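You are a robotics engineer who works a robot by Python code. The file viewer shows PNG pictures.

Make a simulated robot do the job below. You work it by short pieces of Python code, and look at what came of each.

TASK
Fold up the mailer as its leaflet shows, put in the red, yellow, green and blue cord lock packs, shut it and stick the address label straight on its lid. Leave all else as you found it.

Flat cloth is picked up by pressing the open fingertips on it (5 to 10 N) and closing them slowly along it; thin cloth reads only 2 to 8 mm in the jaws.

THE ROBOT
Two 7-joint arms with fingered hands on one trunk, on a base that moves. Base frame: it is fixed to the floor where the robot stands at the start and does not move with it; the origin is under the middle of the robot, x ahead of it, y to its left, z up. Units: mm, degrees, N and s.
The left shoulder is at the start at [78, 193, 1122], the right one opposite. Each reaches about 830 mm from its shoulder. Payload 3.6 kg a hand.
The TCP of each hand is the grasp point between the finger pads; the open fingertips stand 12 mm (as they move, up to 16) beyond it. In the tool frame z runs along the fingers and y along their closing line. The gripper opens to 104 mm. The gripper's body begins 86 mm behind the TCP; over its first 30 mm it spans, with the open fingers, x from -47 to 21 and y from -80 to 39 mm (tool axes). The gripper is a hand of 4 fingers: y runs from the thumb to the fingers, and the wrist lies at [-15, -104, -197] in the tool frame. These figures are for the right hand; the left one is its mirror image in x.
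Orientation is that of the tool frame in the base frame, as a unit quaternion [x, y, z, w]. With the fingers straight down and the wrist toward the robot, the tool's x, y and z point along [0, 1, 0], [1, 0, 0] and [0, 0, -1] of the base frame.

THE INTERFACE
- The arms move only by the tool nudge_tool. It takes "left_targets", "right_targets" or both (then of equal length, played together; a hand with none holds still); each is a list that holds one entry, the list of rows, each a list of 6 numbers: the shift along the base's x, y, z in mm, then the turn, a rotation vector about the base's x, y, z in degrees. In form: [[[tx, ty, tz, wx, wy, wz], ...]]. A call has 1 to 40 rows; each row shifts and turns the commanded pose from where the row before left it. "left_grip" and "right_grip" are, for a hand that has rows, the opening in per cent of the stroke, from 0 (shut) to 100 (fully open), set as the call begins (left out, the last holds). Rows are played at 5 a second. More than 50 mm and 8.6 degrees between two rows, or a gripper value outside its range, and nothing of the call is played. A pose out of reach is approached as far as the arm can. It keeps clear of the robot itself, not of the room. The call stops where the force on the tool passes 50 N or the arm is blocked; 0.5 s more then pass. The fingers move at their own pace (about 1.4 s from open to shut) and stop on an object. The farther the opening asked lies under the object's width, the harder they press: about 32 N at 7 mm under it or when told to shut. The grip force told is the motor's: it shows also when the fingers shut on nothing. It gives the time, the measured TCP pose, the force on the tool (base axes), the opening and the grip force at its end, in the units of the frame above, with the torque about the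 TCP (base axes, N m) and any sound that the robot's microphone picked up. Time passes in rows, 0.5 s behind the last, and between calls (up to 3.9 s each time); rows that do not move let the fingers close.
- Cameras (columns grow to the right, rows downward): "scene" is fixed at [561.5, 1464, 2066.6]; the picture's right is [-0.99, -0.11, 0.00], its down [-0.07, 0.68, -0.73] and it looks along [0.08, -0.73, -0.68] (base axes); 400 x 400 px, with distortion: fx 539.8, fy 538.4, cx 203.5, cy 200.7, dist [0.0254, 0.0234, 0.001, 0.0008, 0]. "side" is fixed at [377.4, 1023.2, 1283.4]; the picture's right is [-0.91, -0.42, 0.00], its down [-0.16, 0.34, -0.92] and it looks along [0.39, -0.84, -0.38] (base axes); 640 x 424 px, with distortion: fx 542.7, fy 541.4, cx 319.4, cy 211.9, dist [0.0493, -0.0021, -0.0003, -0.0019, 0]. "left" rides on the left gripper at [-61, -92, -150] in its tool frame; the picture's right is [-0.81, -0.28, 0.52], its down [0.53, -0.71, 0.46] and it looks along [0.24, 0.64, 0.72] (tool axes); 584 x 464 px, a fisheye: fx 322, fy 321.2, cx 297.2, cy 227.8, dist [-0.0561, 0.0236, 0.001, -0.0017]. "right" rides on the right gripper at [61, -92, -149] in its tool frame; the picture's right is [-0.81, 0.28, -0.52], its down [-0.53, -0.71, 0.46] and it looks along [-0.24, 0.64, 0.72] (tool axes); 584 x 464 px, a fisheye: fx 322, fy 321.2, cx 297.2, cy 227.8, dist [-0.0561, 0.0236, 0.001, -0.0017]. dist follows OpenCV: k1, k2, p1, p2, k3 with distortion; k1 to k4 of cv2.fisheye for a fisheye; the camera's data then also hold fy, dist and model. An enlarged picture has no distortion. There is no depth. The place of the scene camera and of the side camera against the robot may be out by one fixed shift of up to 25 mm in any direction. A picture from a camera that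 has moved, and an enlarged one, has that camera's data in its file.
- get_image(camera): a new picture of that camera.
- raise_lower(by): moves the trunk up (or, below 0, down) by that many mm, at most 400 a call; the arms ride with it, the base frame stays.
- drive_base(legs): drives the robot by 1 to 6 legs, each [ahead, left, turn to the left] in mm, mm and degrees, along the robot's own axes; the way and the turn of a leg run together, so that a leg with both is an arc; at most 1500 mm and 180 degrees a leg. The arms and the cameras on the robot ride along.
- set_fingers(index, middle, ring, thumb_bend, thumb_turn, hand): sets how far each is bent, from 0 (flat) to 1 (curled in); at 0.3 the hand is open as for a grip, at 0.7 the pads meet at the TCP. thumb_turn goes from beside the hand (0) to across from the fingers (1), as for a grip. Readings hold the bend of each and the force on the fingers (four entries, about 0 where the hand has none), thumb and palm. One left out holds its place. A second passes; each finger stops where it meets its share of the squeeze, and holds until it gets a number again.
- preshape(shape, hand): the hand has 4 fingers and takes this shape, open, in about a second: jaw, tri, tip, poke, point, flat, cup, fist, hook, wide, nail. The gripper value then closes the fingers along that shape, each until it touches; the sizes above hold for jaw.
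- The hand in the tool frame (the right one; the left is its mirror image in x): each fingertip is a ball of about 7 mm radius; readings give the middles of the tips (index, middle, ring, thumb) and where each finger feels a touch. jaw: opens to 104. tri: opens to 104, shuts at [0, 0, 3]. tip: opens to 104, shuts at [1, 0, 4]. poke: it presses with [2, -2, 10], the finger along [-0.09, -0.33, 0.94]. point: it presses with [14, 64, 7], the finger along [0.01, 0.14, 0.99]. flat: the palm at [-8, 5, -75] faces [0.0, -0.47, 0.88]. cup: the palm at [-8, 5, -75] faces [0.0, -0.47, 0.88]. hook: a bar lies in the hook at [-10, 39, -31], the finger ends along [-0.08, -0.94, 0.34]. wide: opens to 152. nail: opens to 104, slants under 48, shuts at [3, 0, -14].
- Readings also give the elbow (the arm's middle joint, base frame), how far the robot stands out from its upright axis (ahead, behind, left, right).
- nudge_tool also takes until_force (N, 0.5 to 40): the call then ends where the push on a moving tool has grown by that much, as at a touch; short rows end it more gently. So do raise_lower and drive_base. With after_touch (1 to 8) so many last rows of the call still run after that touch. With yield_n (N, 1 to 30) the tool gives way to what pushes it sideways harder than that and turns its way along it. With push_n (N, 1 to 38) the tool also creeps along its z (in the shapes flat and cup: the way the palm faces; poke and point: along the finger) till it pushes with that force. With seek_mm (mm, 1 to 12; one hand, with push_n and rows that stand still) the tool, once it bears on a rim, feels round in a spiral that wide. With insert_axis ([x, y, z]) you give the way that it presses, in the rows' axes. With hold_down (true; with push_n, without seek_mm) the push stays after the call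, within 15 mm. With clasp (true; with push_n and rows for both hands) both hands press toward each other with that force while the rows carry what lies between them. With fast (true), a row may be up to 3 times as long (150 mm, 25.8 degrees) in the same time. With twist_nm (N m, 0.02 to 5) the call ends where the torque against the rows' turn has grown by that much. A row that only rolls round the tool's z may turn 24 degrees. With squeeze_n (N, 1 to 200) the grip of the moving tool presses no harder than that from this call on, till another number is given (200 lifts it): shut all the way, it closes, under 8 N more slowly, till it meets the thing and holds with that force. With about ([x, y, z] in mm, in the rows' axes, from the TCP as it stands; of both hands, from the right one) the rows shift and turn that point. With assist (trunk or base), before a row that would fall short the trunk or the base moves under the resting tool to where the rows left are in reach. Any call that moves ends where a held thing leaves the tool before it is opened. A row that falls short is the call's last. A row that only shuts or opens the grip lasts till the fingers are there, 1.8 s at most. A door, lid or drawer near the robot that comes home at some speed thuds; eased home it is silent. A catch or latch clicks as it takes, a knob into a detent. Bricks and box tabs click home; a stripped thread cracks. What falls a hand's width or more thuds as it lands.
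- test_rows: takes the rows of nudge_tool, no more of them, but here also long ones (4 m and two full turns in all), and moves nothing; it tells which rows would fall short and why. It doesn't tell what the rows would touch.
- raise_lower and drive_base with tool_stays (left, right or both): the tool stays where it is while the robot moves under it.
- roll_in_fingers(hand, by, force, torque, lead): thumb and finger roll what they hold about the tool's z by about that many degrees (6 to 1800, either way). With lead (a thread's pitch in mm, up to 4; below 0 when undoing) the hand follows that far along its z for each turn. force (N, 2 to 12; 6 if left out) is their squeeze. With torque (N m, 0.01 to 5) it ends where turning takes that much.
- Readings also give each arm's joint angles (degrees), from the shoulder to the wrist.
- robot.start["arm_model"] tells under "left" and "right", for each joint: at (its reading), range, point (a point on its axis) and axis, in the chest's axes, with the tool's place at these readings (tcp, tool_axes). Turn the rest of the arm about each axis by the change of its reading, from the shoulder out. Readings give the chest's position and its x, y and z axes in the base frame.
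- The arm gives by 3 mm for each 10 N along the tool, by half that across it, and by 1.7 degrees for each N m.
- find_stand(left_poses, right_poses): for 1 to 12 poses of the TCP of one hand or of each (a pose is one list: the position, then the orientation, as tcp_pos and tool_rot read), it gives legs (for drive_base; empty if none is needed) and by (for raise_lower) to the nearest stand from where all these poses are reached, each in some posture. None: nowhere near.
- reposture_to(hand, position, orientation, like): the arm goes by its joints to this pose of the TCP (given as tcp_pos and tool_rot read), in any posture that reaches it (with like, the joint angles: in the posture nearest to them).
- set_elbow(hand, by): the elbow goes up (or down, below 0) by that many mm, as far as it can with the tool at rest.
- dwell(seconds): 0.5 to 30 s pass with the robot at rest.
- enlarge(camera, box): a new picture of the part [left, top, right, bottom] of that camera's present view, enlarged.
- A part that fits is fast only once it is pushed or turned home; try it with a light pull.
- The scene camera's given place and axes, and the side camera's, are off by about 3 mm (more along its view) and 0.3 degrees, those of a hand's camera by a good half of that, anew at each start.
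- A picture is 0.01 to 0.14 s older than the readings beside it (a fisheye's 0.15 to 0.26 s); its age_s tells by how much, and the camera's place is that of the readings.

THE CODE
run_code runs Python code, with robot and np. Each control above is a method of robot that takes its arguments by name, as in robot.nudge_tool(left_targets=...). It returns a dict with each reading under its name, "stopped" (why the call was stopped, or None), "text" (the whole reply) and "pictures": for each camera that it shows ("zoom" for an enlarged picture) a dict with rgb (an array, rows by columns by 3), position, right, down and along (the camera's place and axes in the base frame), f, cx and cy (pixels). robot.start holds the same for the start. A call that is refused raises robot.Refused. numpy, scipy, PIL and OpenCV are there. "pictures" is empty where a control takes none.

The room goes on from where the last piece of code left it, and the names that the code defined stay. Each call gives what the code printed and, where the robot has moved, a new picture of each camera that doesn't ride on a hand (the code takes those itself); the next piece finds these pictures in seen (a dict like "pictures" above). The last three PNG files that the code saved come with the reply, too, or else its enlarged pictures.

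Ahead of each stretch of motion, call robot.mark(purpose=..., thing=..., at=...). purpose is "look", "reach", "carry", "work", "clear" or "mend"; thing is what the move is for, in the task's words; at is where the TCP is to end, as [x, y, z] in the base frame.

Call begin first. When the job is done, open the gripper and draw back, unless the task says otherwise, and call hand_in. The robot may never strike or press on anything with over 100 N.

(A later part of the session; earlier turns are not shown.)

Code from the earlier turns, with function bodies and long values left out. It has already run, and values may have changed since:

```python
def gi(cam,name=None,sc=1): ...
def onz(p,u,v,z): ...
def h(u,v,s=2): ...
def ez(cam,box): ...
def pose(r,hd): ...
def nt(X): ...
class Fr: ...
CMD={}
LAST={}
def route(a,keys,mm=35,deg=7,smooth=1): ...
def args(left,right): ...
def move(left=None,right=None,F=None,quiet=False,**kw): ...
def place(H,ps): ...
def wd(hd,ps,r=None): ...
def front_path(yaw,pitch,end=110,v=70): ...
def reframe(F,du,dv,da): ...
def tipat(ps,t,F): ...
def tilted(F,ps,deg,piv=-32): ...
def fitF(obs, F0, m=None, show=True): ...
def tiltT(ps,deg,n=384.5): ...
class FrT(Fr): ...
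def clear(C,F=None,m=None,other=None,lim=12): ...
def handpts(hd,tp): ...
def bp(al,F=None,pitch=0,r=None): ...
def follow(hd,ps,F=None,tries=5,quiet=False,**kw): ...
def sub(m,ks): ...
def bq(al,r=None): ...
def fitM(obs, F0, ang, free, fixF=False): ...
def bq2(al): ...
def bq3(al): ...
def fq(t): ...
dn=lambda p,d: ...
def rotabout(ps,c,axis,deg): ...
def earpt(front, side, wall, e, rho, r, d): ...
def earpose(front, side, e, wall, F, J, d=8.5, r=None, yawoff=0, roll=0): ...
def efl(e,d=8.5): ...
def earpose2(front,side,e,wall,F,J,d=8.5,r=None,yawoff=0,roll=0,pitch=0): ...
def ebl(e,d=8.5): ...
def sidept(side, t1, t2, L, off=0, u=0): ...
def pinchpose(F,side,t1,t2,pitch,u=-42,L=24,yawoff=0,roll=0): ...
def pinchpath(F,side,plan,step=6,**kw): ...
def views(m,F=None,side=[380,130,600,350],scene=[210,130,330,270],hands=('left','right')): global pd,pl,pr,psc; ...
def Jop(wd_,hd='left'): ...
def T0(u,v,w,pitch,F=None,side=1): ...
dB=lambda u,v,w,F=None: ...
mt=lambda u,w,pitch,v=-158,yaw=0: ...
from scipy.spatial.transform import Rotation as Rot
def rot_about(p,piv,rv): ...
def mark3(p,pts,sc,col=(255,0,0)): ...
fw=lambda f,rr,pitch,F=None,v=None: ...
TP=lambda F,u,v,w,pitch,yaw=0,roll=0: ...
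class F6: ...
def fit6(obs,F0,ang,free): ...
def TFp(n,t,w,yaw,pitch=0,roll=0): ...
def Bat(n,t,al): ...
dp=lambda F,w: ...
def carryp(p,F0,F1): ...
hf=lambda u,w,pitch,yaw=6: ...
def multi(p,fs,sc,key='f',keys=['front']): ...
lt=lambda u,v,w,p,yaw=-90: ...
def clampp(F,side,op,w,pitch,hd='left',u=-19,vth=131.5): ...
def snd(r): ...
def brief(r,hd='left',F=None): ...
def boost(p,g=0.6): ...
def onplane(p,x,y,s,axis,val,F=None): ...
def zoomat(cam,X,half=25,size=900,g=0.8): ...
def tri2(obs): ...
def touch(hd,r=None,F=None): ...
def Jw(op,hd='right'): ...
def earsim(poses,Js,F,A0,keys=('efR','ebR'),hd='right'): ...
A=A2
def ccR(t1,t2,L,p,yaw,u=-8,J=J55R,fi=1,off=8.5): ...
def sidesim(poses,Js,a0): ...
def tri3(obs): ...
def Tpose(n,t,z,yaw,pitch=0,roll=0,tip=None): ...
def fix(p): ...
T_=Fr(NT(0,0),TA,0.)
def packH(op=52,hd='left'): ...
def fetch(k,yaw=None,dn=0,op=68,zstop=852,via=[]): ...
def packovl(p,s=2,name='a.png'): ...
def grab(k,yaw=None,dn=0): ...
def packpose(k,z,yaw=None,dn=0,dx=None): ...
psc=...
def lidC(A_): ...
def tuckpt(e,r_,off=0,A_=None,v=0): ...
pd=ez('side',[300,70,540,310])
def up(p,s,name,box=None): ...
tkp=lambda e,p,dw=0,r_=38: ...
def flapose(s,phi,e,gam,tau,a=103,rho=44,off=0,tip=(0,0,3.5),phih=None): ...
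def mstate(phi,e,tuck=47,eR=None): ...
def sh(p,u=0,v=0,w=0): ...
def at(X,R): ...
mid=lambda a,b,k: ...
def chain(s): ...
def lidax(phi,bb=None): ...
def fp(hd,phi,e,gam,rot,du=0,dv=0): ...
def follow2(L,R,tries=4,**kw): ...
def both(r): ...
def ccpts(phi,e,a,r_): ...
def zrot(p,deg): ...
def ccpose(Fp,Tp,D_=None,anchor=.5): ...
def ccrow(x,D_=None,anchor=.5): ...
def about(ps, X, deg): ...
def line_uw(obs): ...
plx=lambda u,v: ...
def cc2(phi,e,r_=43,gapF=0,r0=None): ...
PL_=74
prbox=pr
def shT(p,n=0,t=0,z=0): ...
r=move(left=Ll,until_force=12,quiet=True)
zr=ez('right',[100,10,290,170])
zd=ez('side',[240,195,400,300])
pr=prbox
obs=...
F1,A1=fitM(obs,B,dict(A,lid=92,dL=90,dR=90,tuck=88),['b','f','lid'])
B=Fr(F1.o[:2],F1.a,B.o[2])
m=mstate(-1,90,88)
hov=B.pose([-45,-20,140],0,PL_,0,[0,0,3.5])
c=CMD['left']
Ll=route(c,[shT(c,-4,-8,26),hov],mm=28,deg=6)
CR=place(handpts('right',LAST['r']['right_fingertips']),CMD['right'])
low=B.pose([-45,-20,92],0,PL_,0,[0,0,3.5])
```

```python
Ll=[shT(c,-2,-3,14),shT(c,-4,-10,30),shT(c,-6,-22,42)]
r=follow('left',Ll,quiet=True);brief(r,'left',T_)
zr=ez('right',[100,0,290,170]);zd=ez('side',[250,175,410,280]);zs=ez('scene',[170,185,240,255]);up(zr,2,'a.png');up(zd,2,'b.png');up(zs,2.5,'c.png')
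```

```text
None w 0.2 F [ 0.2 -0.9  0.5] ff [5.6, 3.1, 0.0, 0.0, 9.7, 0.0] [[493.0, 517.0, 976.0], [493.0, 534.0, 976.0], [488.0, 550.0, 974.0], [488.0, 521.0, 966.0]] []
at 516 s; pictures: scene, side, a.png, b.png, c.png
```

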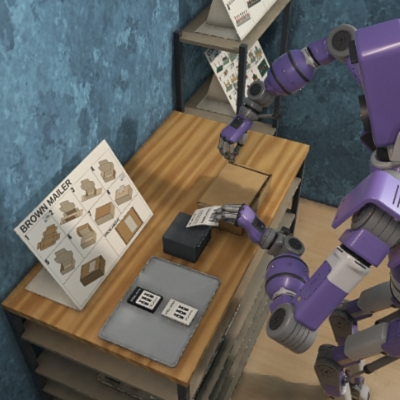

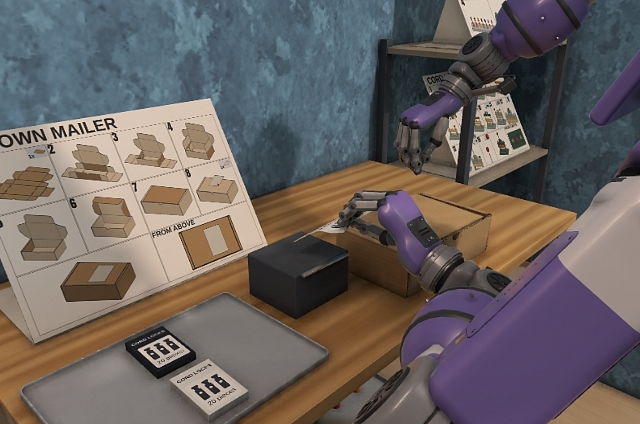

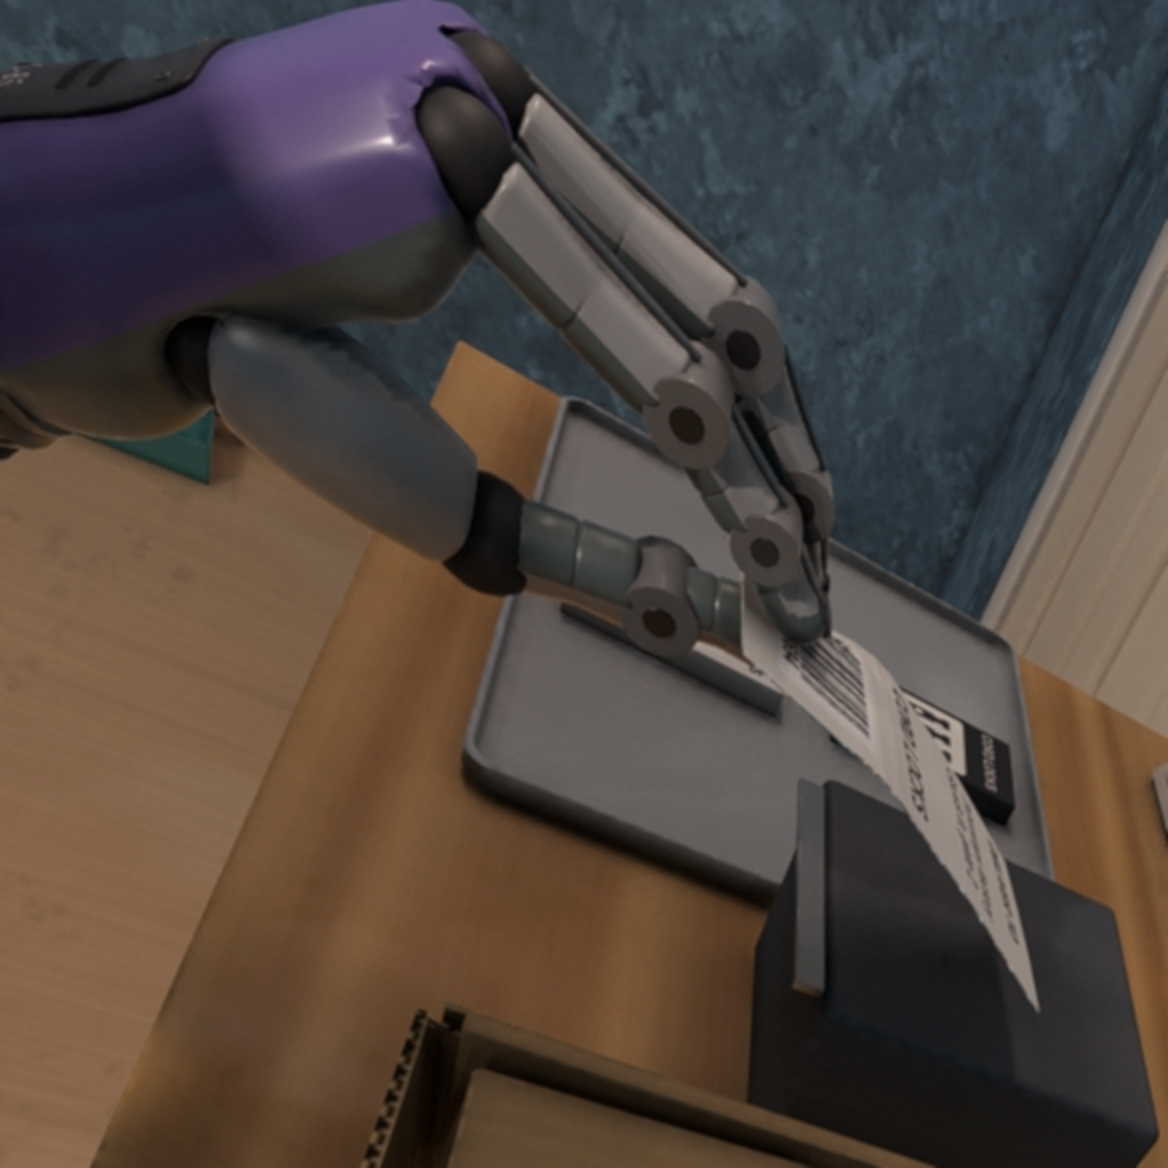

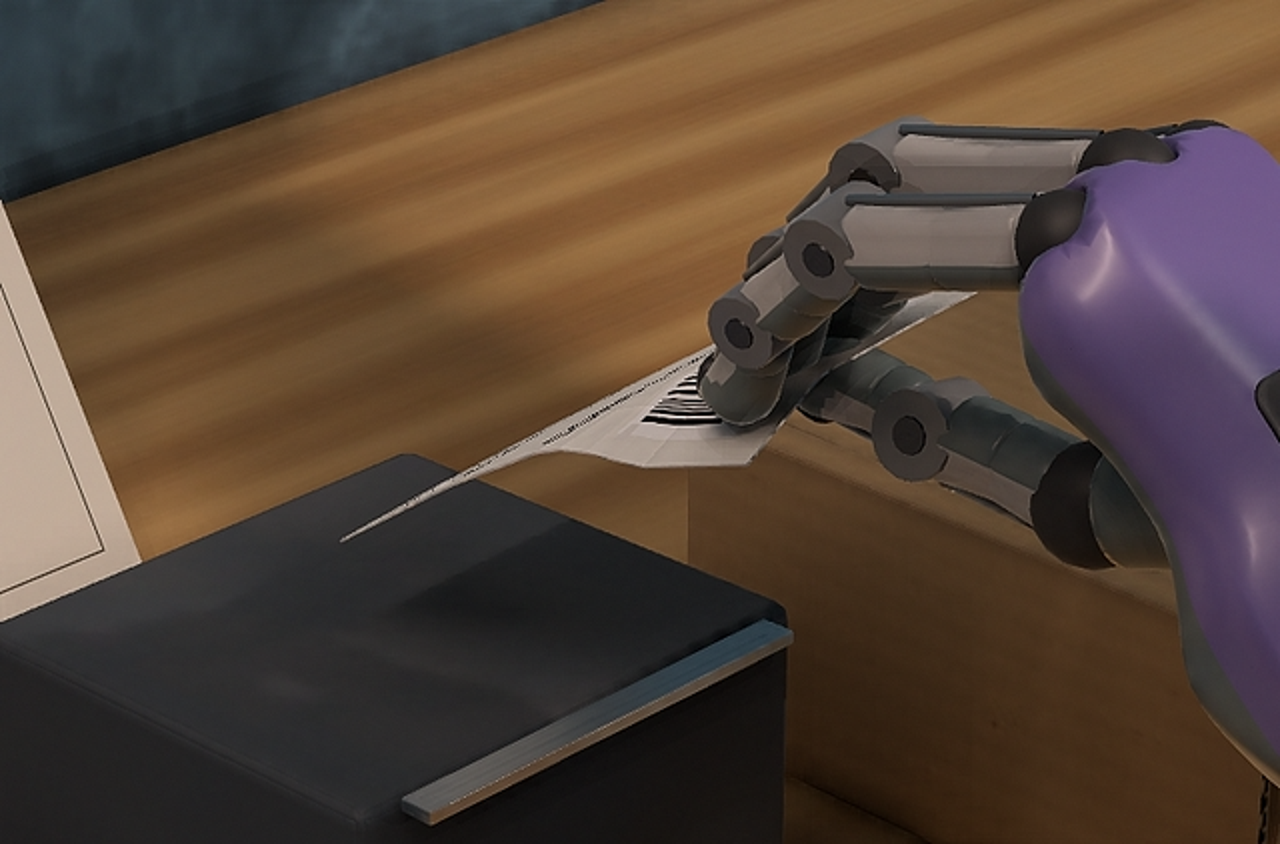

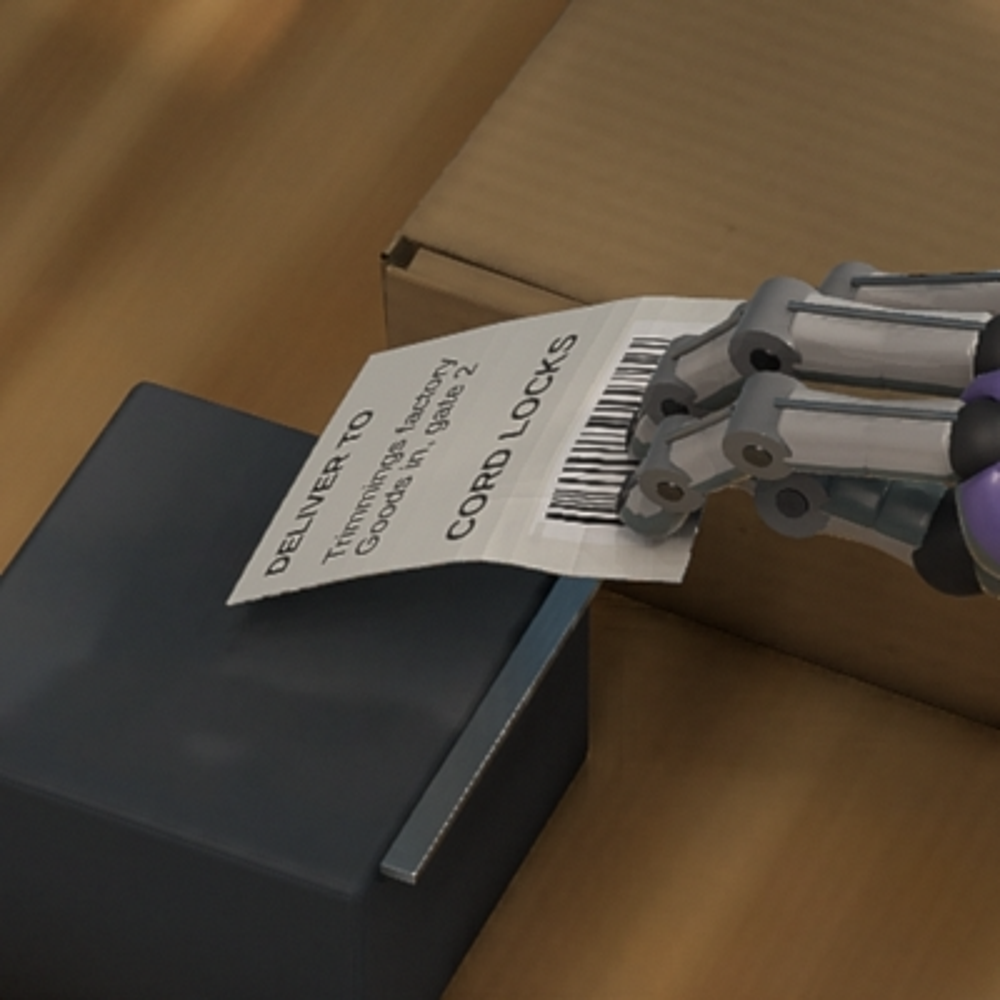

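```python
p,R=pose(r,'left');print('pinch',nt(p+R.apply([0,0,3.5])))
for nm,o_ in {'farL':((zd,340,541,2),(zs,226,605,2.5)),'farR':((zr,1039,1011,2),(zs,371,355,2.5)),'nearL':((zd,749,464,2),(zs,682,583,2.5)),'nearR':((zr,742,651,2),(zd,977,292,2)),'midL':((zd,560,452,2),(zs,482,562,2.5))}.items():
    X=B.P([tri2(o_)])[0];print(nm,nt(X).round(1),(nt(X)-nt(p+R.apply([0,0,3.5]))).round(1))
```

```text
pinch [491.5 522.8 970.4]
farL [578.2 565.8 921.5] [ 86.7  43.  -48.9]
farR [580.5 486.4 922.5] [ 89.  -36.5 -48. ]
nearL [477.  564.2 968.8] [-14.5  41.4  -1.6]
nearR [483.3 491.7 975.9] [ -8.2 -31.1   5.5]
midL [520.  566.  958.4] [ 28.5  43.2 -12. ]
at 516 s; pictures: none, as the robot has not moved
```

```python
hov=B.pose([-33,-23,130],-1.7,82,0,[0,0,3.5]);c=CMD['left']
Ll=route(c,[at([-40,110,142],mid(c,hov,.6)),at([-37,20,134],hov[1]),hov],mm=28,deg=6)+[hov]
t=robot.test_rows(**args(Ll,None)[0])['text'];print(t[:25],len(Ll),wd('left',Ll)[-1])
print([clear(place(handpts('left',r['left_fingertips']),a),B,m,CR,lim=15) for a in Ll[-3:]])
if t.startswith('every'):
    r=follow('left',Ll,quiet=True);both(r)
    pr=gi('right');pl=gi('left');zd=ez('side',[330,160,490,270]);zs=ez('scene',[195,150,275,230]);up(pr,2,'a.png');up(zd,2,'b.png');up(zs,2.5,'c.png')
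```

```text
every row is in reach
lef 11 480
[[], [], []]
None w 0.2 F [ 0.   0.5 -0.3] ff [5.4, 3.1, 0.1, 0.1, 8.9, 0.0] [[-35.0, -31.0, 136.0], [-34.0, -14.0, 135.0], [-38.0, 1.0, 133.0], [-38.0, -26.0, 124.0]] []
   T [ 0. -0.  0.] err [1.8 2.4 0.4] [[-35.5, -30.7, 130.3], [-35.1, -14.2, 129.2], None, [-36.4, -25.4, 129.5]]
None w 0.0 F [0.5 0.8 0.8] ff [0.0, 0.0, 0.0, 0.0, 0.0, 0.0] [[27.0, -40.0, 150.0], [41.0, -48.0, 151.0], [59.0, -53.0, 153.0], [33.0, -45.0, 153.0]] []
   T [-0.  0. -0.] err [ 2.4 -0.5  1.1] None
at 519 s; pictures: scene, side, a.png, b.png, c.png
```

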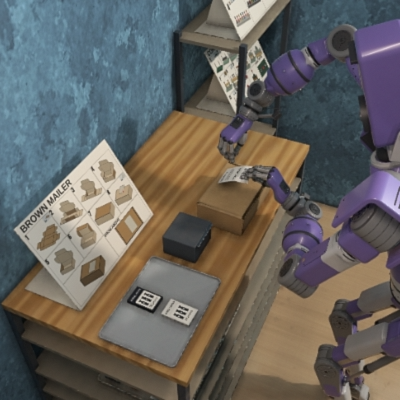

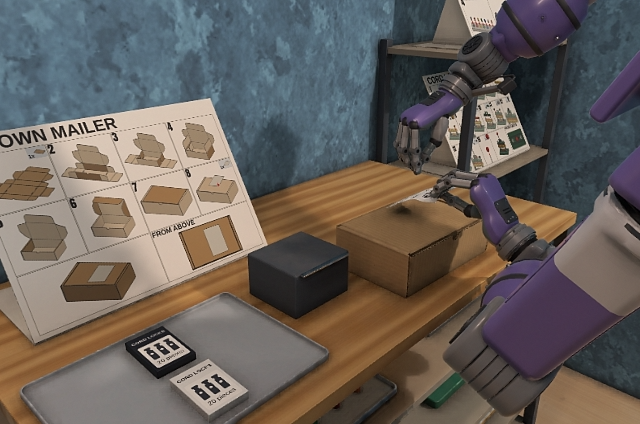

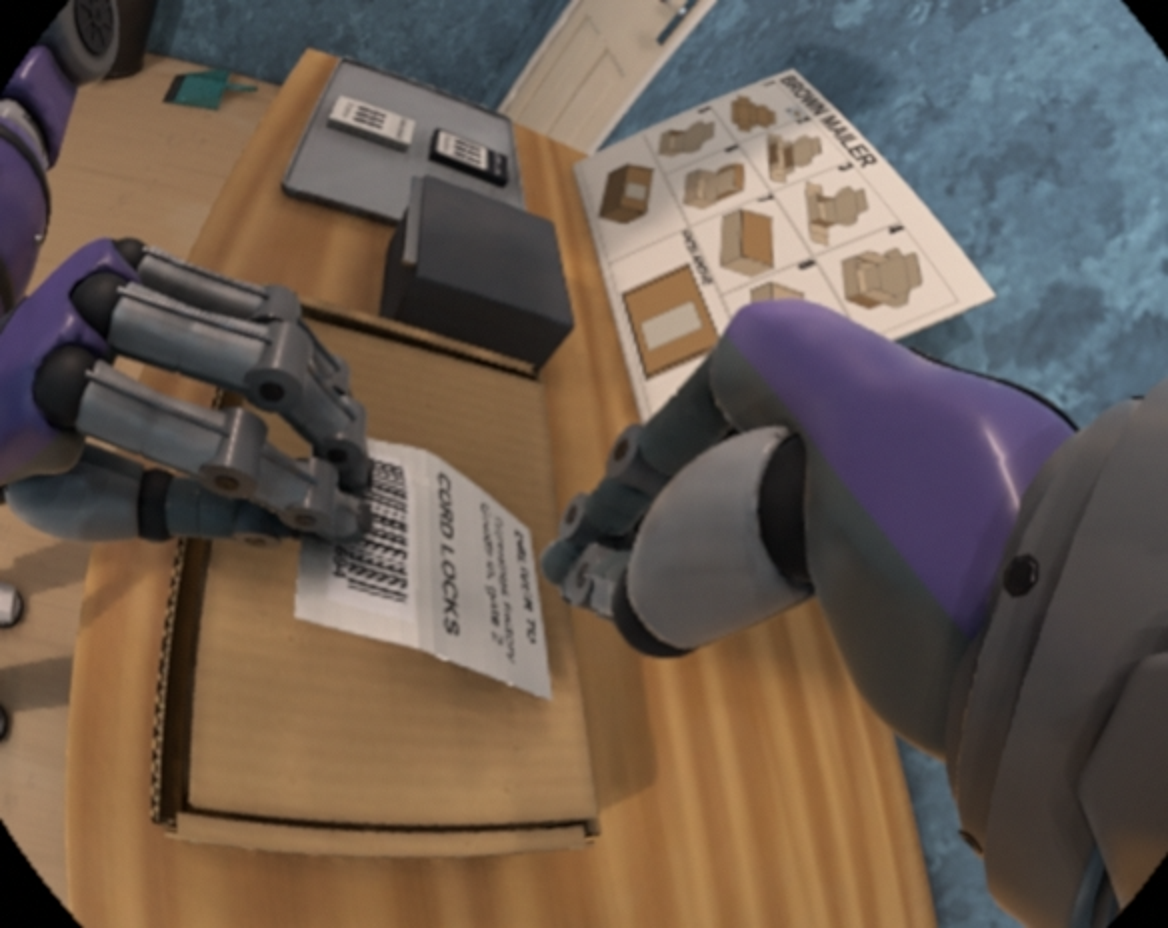

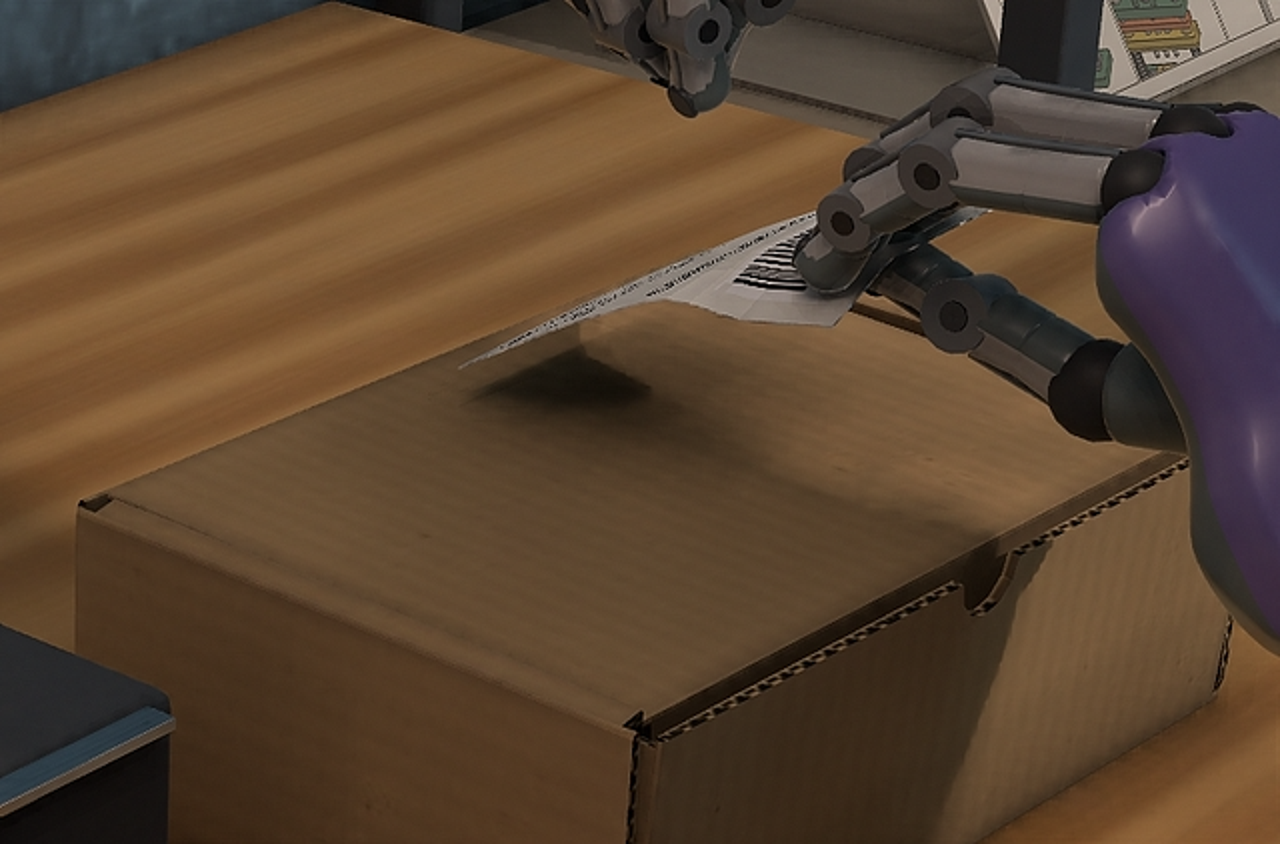

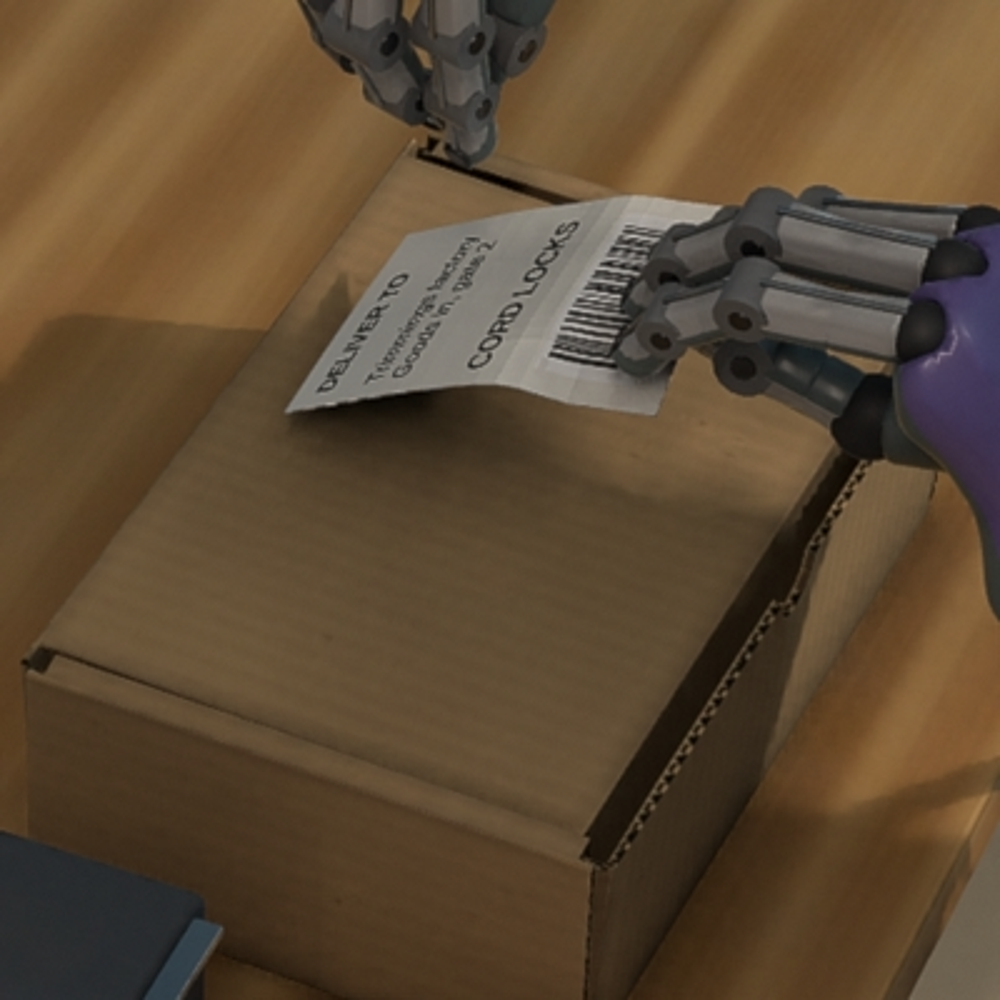

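```python
zr=ez('right',[130,205,300,375]);up(zr,2,'a.png')
p,R=pose(r,'left');print('pinch',B.inv(p+R.apply([0,0,3.5])))
for nm,o_ in {'farL':((zd,460,369,2),(zs,285,413,2.5),(pr,528,527,2)),'farR':((pr,551,699,2),(zs,408,235,2.5)),'nearL':((zd,833,325,2),(zs,657,416,2.5)),'nearR':((pr,295,617,2),(zd,990,212,2)),'midL':((zd,670,303,2),(zs,497,385,2.5),(pr,432,452,2)),'midR':((pr,422,651,2),(zs,622,196,2.5))}.items():
    print(nm,tri2(o_).round(1))
for nm,o_ in {'lidBL':((zd,108,496,2),(zs,46,648,2.5),(pr,540,378,2)),'lidBR':((zs,413,143,2.5),(pr,596,822,2))}.items():print(nm,tri2(o_).round(1))
```

```text
pinch [-34.8 -25.3 129.6]
farL [55.8 13.5 85.1]
farR [ 55.8 -63.   89.3]
nearL [-47.9  14.8 125.8]
nearR [-42.7 -58.3 131.3]
midL [ -2.7  13.5 118.5]
midR [ -6.1 -61.6 126. ]
lidBL [ 75.3 114.   76.4]
lidBR [  76.1 -111.5   78.5]
at 519 s; pictures: a.png
```

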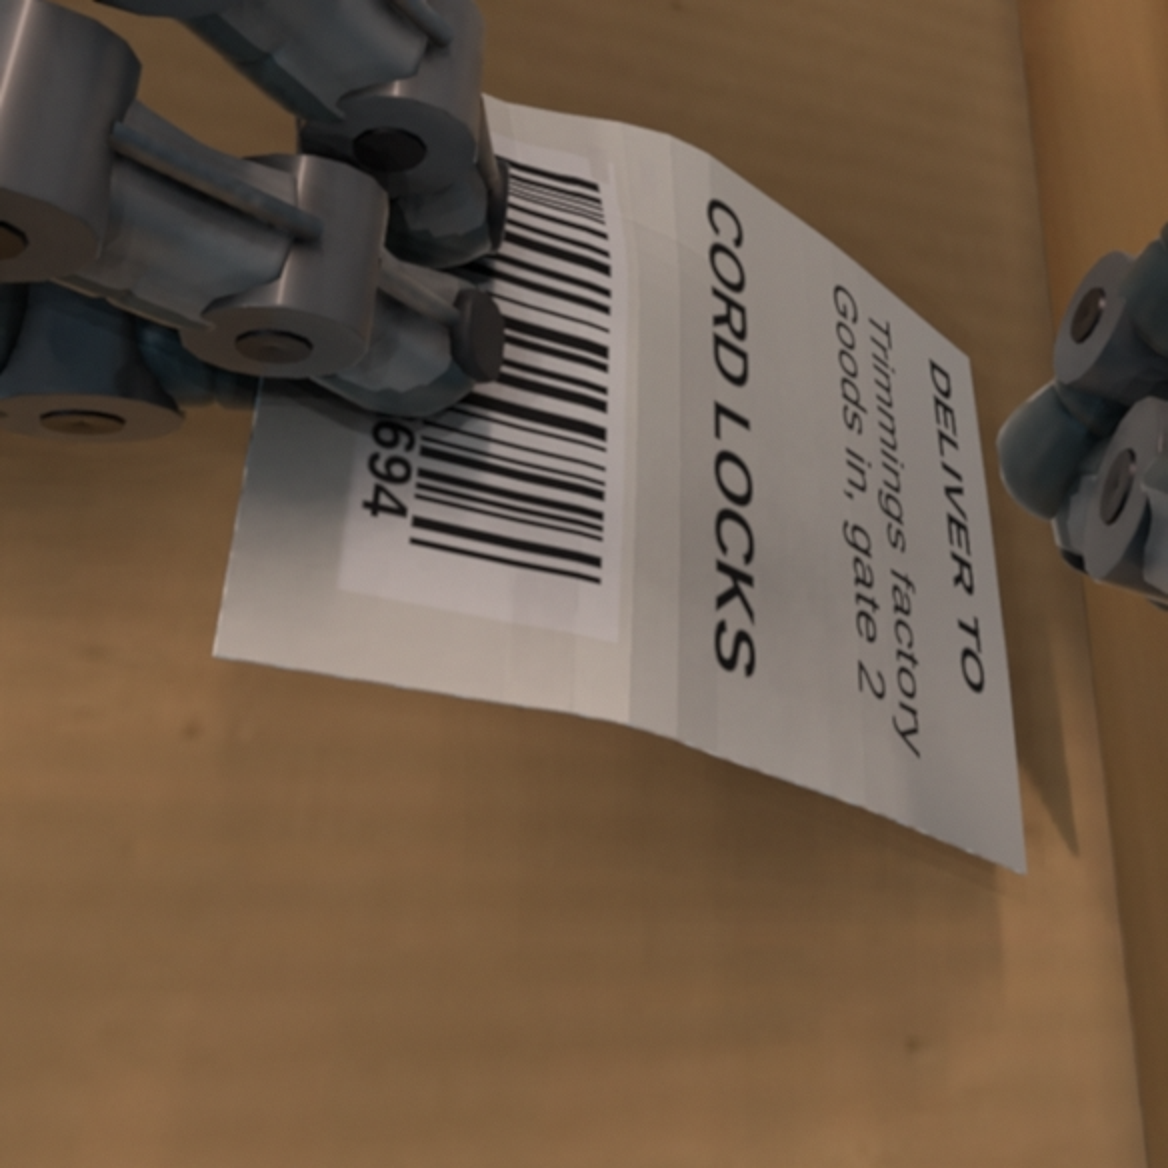

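```python
def rotB(ps,X,rv):
    Q=B.R*Rot.from_rotvec(np.radians(rv))*B.R.inv();c=B.P([X])[0];return c+Q.apply(ps[0]-c),Q*ps[1]
c=CMD['left'];X0=B.inv(c[0]+c[1].apply([0,0,3.5]));c1=rotB(c,X0,[3,0,0])
Ll=[sh(c1,1.5,2.8,-3),sh(c1,1.5,2.8,-7),sh(c1,1.5,2.8,-11),sh(c1,0,2.8,-15),sh(c1,0,2.8,-15)]
r=follow('left',Ll,quiet=True);brief(r,'left')
pr=gi('right');zr=ez('right',[130,215,300,385]);zd=ez('side',[350,165,480,255]);zs=ez('scene',[205,150,270,215]);up(zr,2,'a.png');up(zd,2,'b.png');up(zs,2.5,'c.png')
```

```text
None w 0.2 F [-0.5 -0.6  0.4] ff [5.5, 3.2, 0.1, 0.0, 8.9, 0.0] [[-35.0, -28.0, 121.0], [-33.0, -11.0, 121.0], [-38.0, 4.0, 119.0], [-37.0, -22.0, 110.0]] []
at 520 s; pictures: scene, side, a.png, b.png, c.png
```

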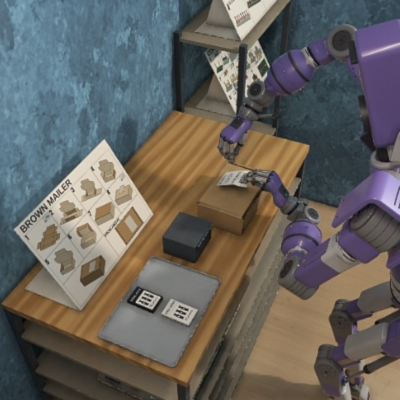

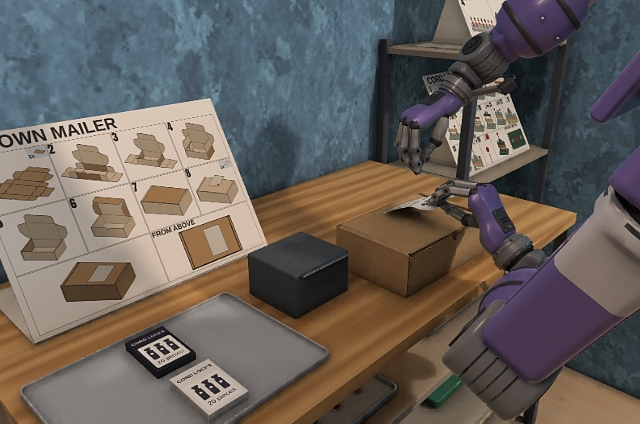

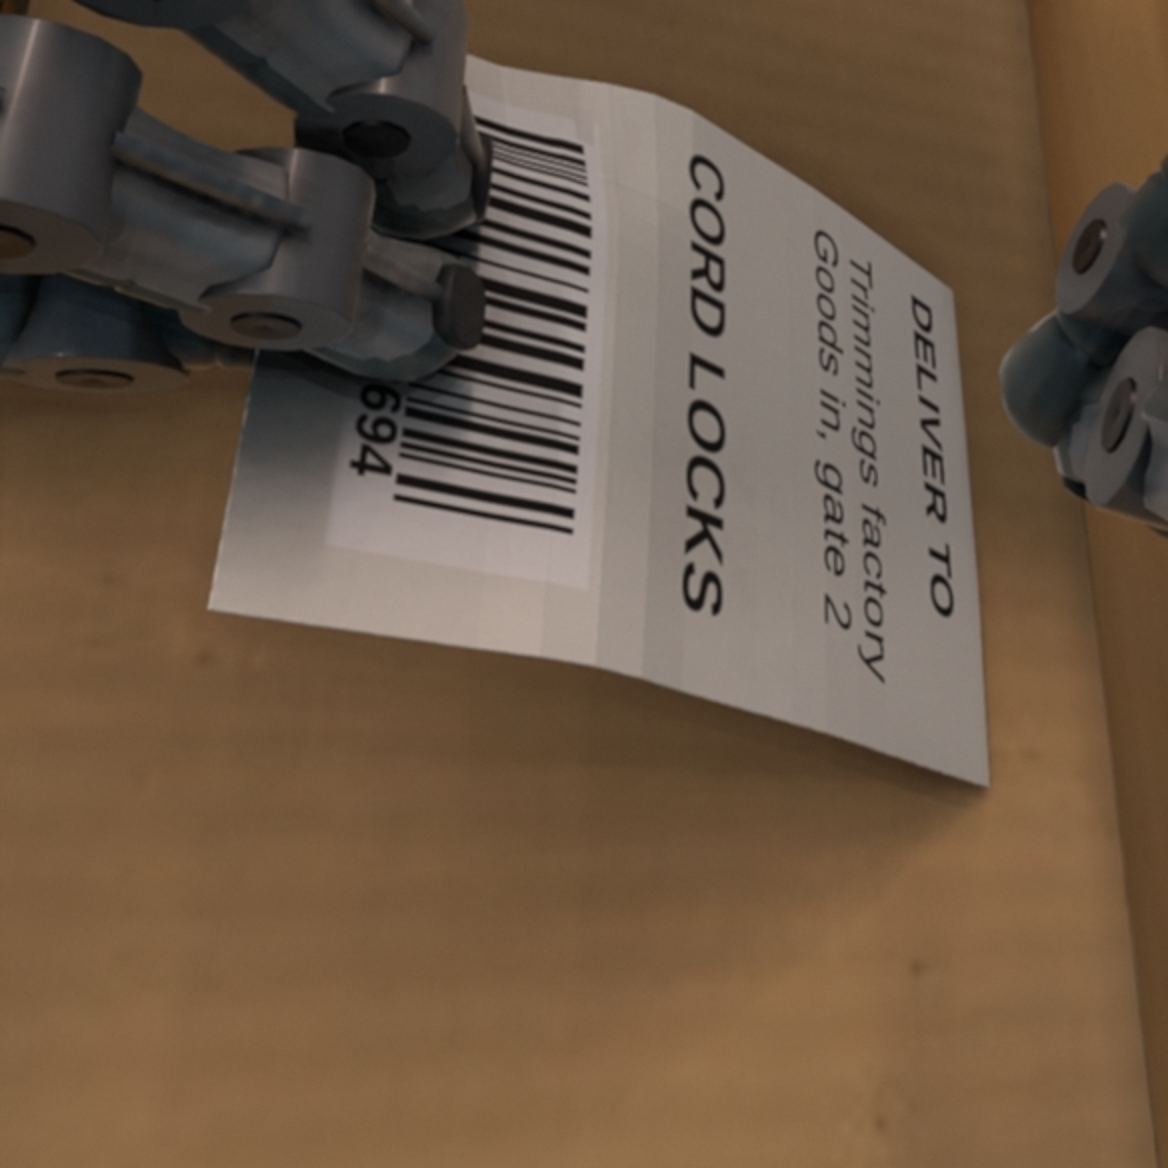

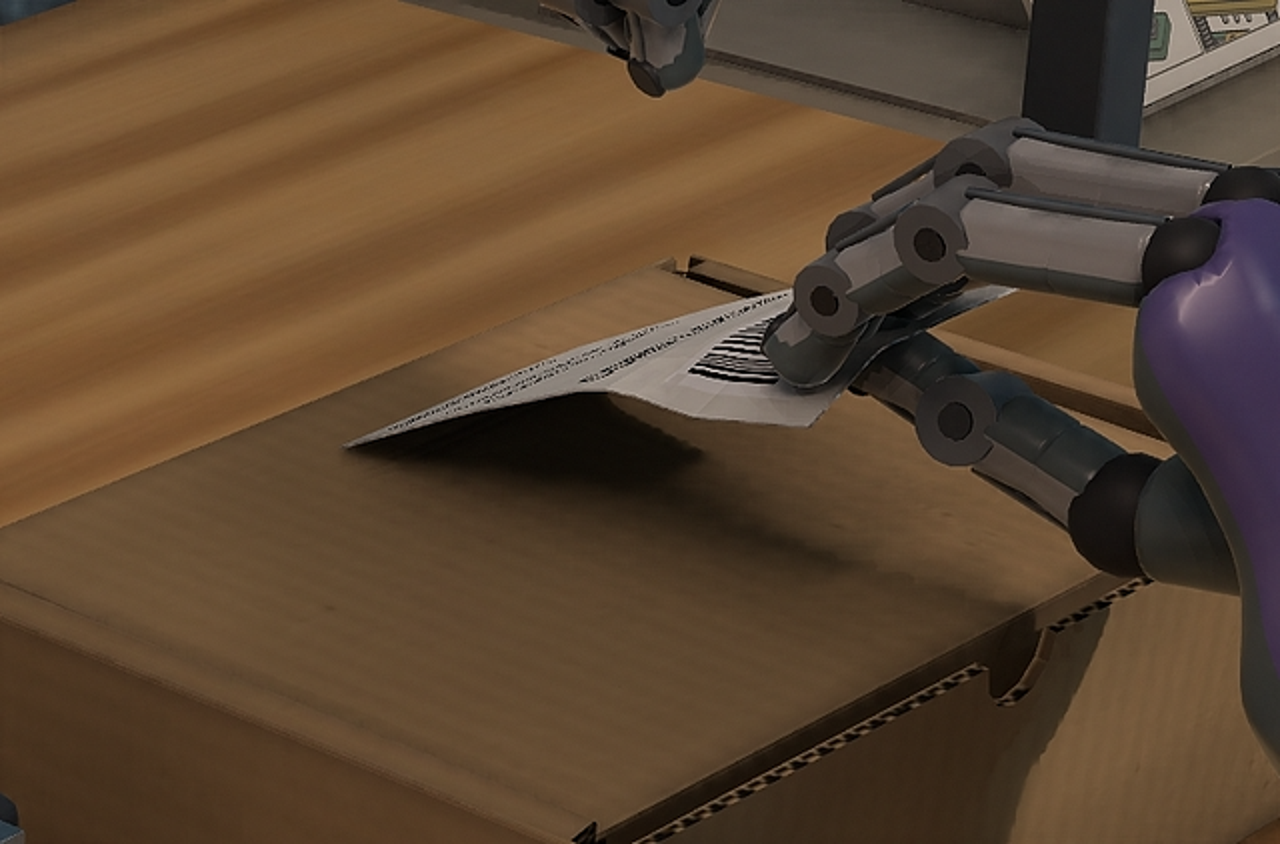

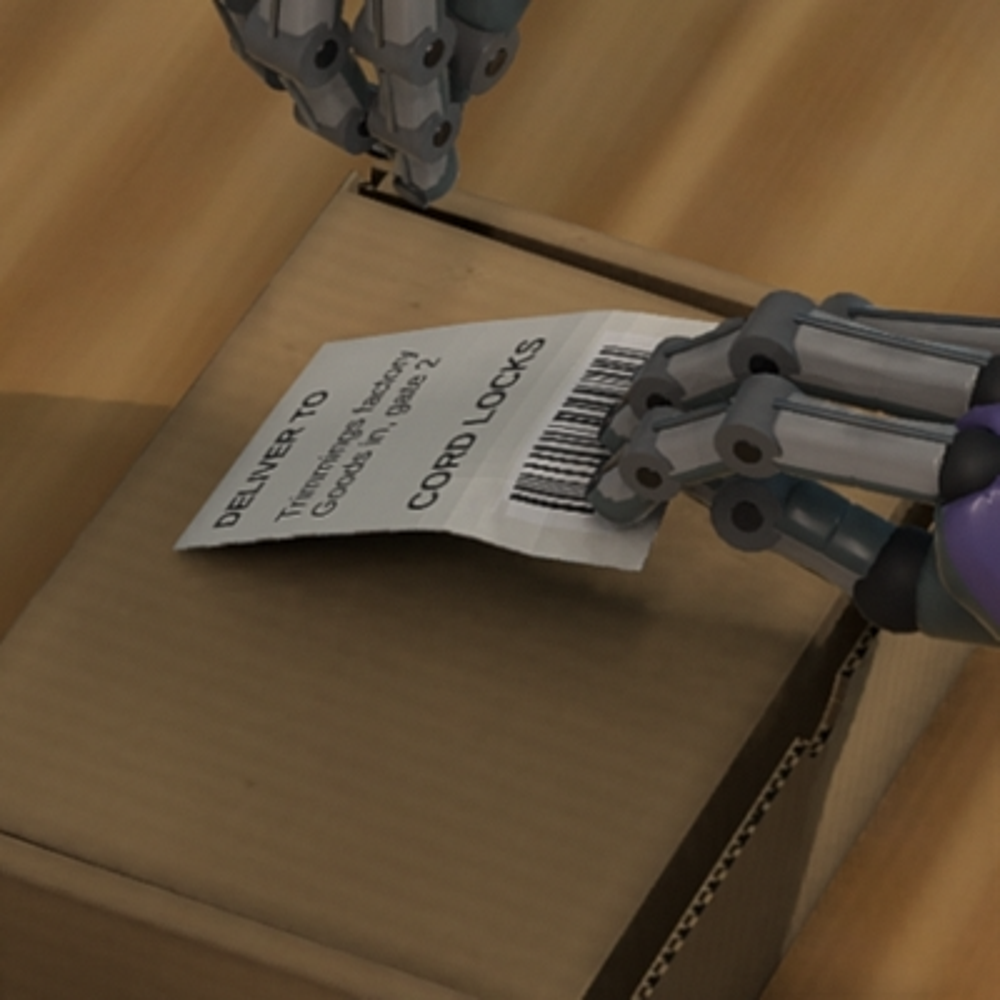

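```python
p,R=pose(r,'left');print('pinch',B.inv(p+R.apply([0,0,3.5])))
for nm,o_ in {'farL':((zd,344,447,2),(zs,173,550,2.5),(zr,953,292,2)),'farR':((zr,990,787,2),(zs,324,343,2.5)),'nearL':((zd,810,426,2),(zs,640,571,2.5)),'nearR':((zr,207,608,2),(zd,1016,289,2)),'midL':((zd,608,392,2),(zs,440,531,2.5),(zr,658,98,2)),'midR':((zr,600,666,2),(zs,597,311,2.5))}.items():
    print(nm,tri2(o_).round(1))
for nm,(u,v) in dict(farL=(953,292),farR=(990,787),e1=(1027,10),e2=(1090,560),e3=(1157,1150)).items():print(nm,B.inv(onz(zr,*h(u,v,2),B.o[2]+76)).round(1))
print('thumb joints',tri2(((zd,955,419,2),(zs,743,514,2.5))).round(1),tri2(((zd,1112,517,2),(zs,888,582,2.5))).round(1))
```

```text
pinch [-34.3 -22.2 114.9]
farL [59.3 16.9 75.1]
farR [ 59.1 -59.1  75.4]
nearL [-47.   17.7 111.6]
nearR [-43.1 -56.5 116.8]
midL [ -1.8  17.7 105.4]
midR [ -5.3 -57.7 109.5]
farL [58.  15.9 76. ]
farR [ 58.1 -59.3  76. ]
e1 [77.8 78.6 76. ]
e2 [ 78.1 -26.1  76. ]
e3 [  78.3 -102.7   76. ]
thumb joints [-57.2 -13.6 107. ] [-87.8 -20.   95.1]
at 520 s; pictures: none, as the robot has not moved
```

```python
c=CMD['left'];X0=B.inv(c[0]+c[1].apply([0,0,3.5]))
Ll=[sh(rotB(c,X0,[0,dp,0]),du,0.5*dw/-22,dw) for dp,du,dw in((4,-1.7,-4),(8,-3.2,-8.5),(12,-4.5,-13),(16,-5.6,-17.5),(20,-6.5,-21.5))]
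for a in Ll:
    print(B.inv(a[0]+a[1].apply([0,0,3.5])).round(1),(B.R.inv()*a[1]).apply([0,0,1]).round(2),clear(place(handpts('left',r['left_fingertips']),a),B,m,CR,lim=8))
t=robot.test_rows(**args(Ll,None)[0])['text'];print(t[:25])
if t.startswith('every'):
    robot.mark(purpose='work',thing="address label",at=Ll[-1][0].tolist())
    r=follow('left',Ll+[Ll[-1]],quiet=True);brief(r,'left')
    pr=gi('right');zr=ez('right',[130,215,300,385]);zd=ez('side',[350,165,480,255]);zs=ez('scene',[205,150,270,215]);up(zr,2,'a.png');up(zd,2,'b.png');up(zs,2.5,'c.png')
```

```text
[-34.7 -20.1 111. ] [ 1.  -0.  -0.2] []
[-36.2 -20.  106.5] [ 1.  -0.  -0.3] []
[-37.5 -19.9 102. ] [ 0.9 -0.  -0.3] []
[-38.6 -19.8  97.5] [ 0.9 -0.  -0.4] []
[-39.5 -19.7  93.5] [ 0.9 -0.  -0.5] []
every row is in reach
lef
None w 0.2 F [-0.1  0.2 -0.9] ff [5.2, 3.0, 0.3, 0.0, 8.5, 0.0] [[-37.0, -26.0, 99.0], [-37.0, -10.0, 98.0], [-43.0, 7.0, 99.0], [-45.0, -20.0, 90.0]] []
at 522 s; pictures: scene, side, a.png, b.png, c.png
```

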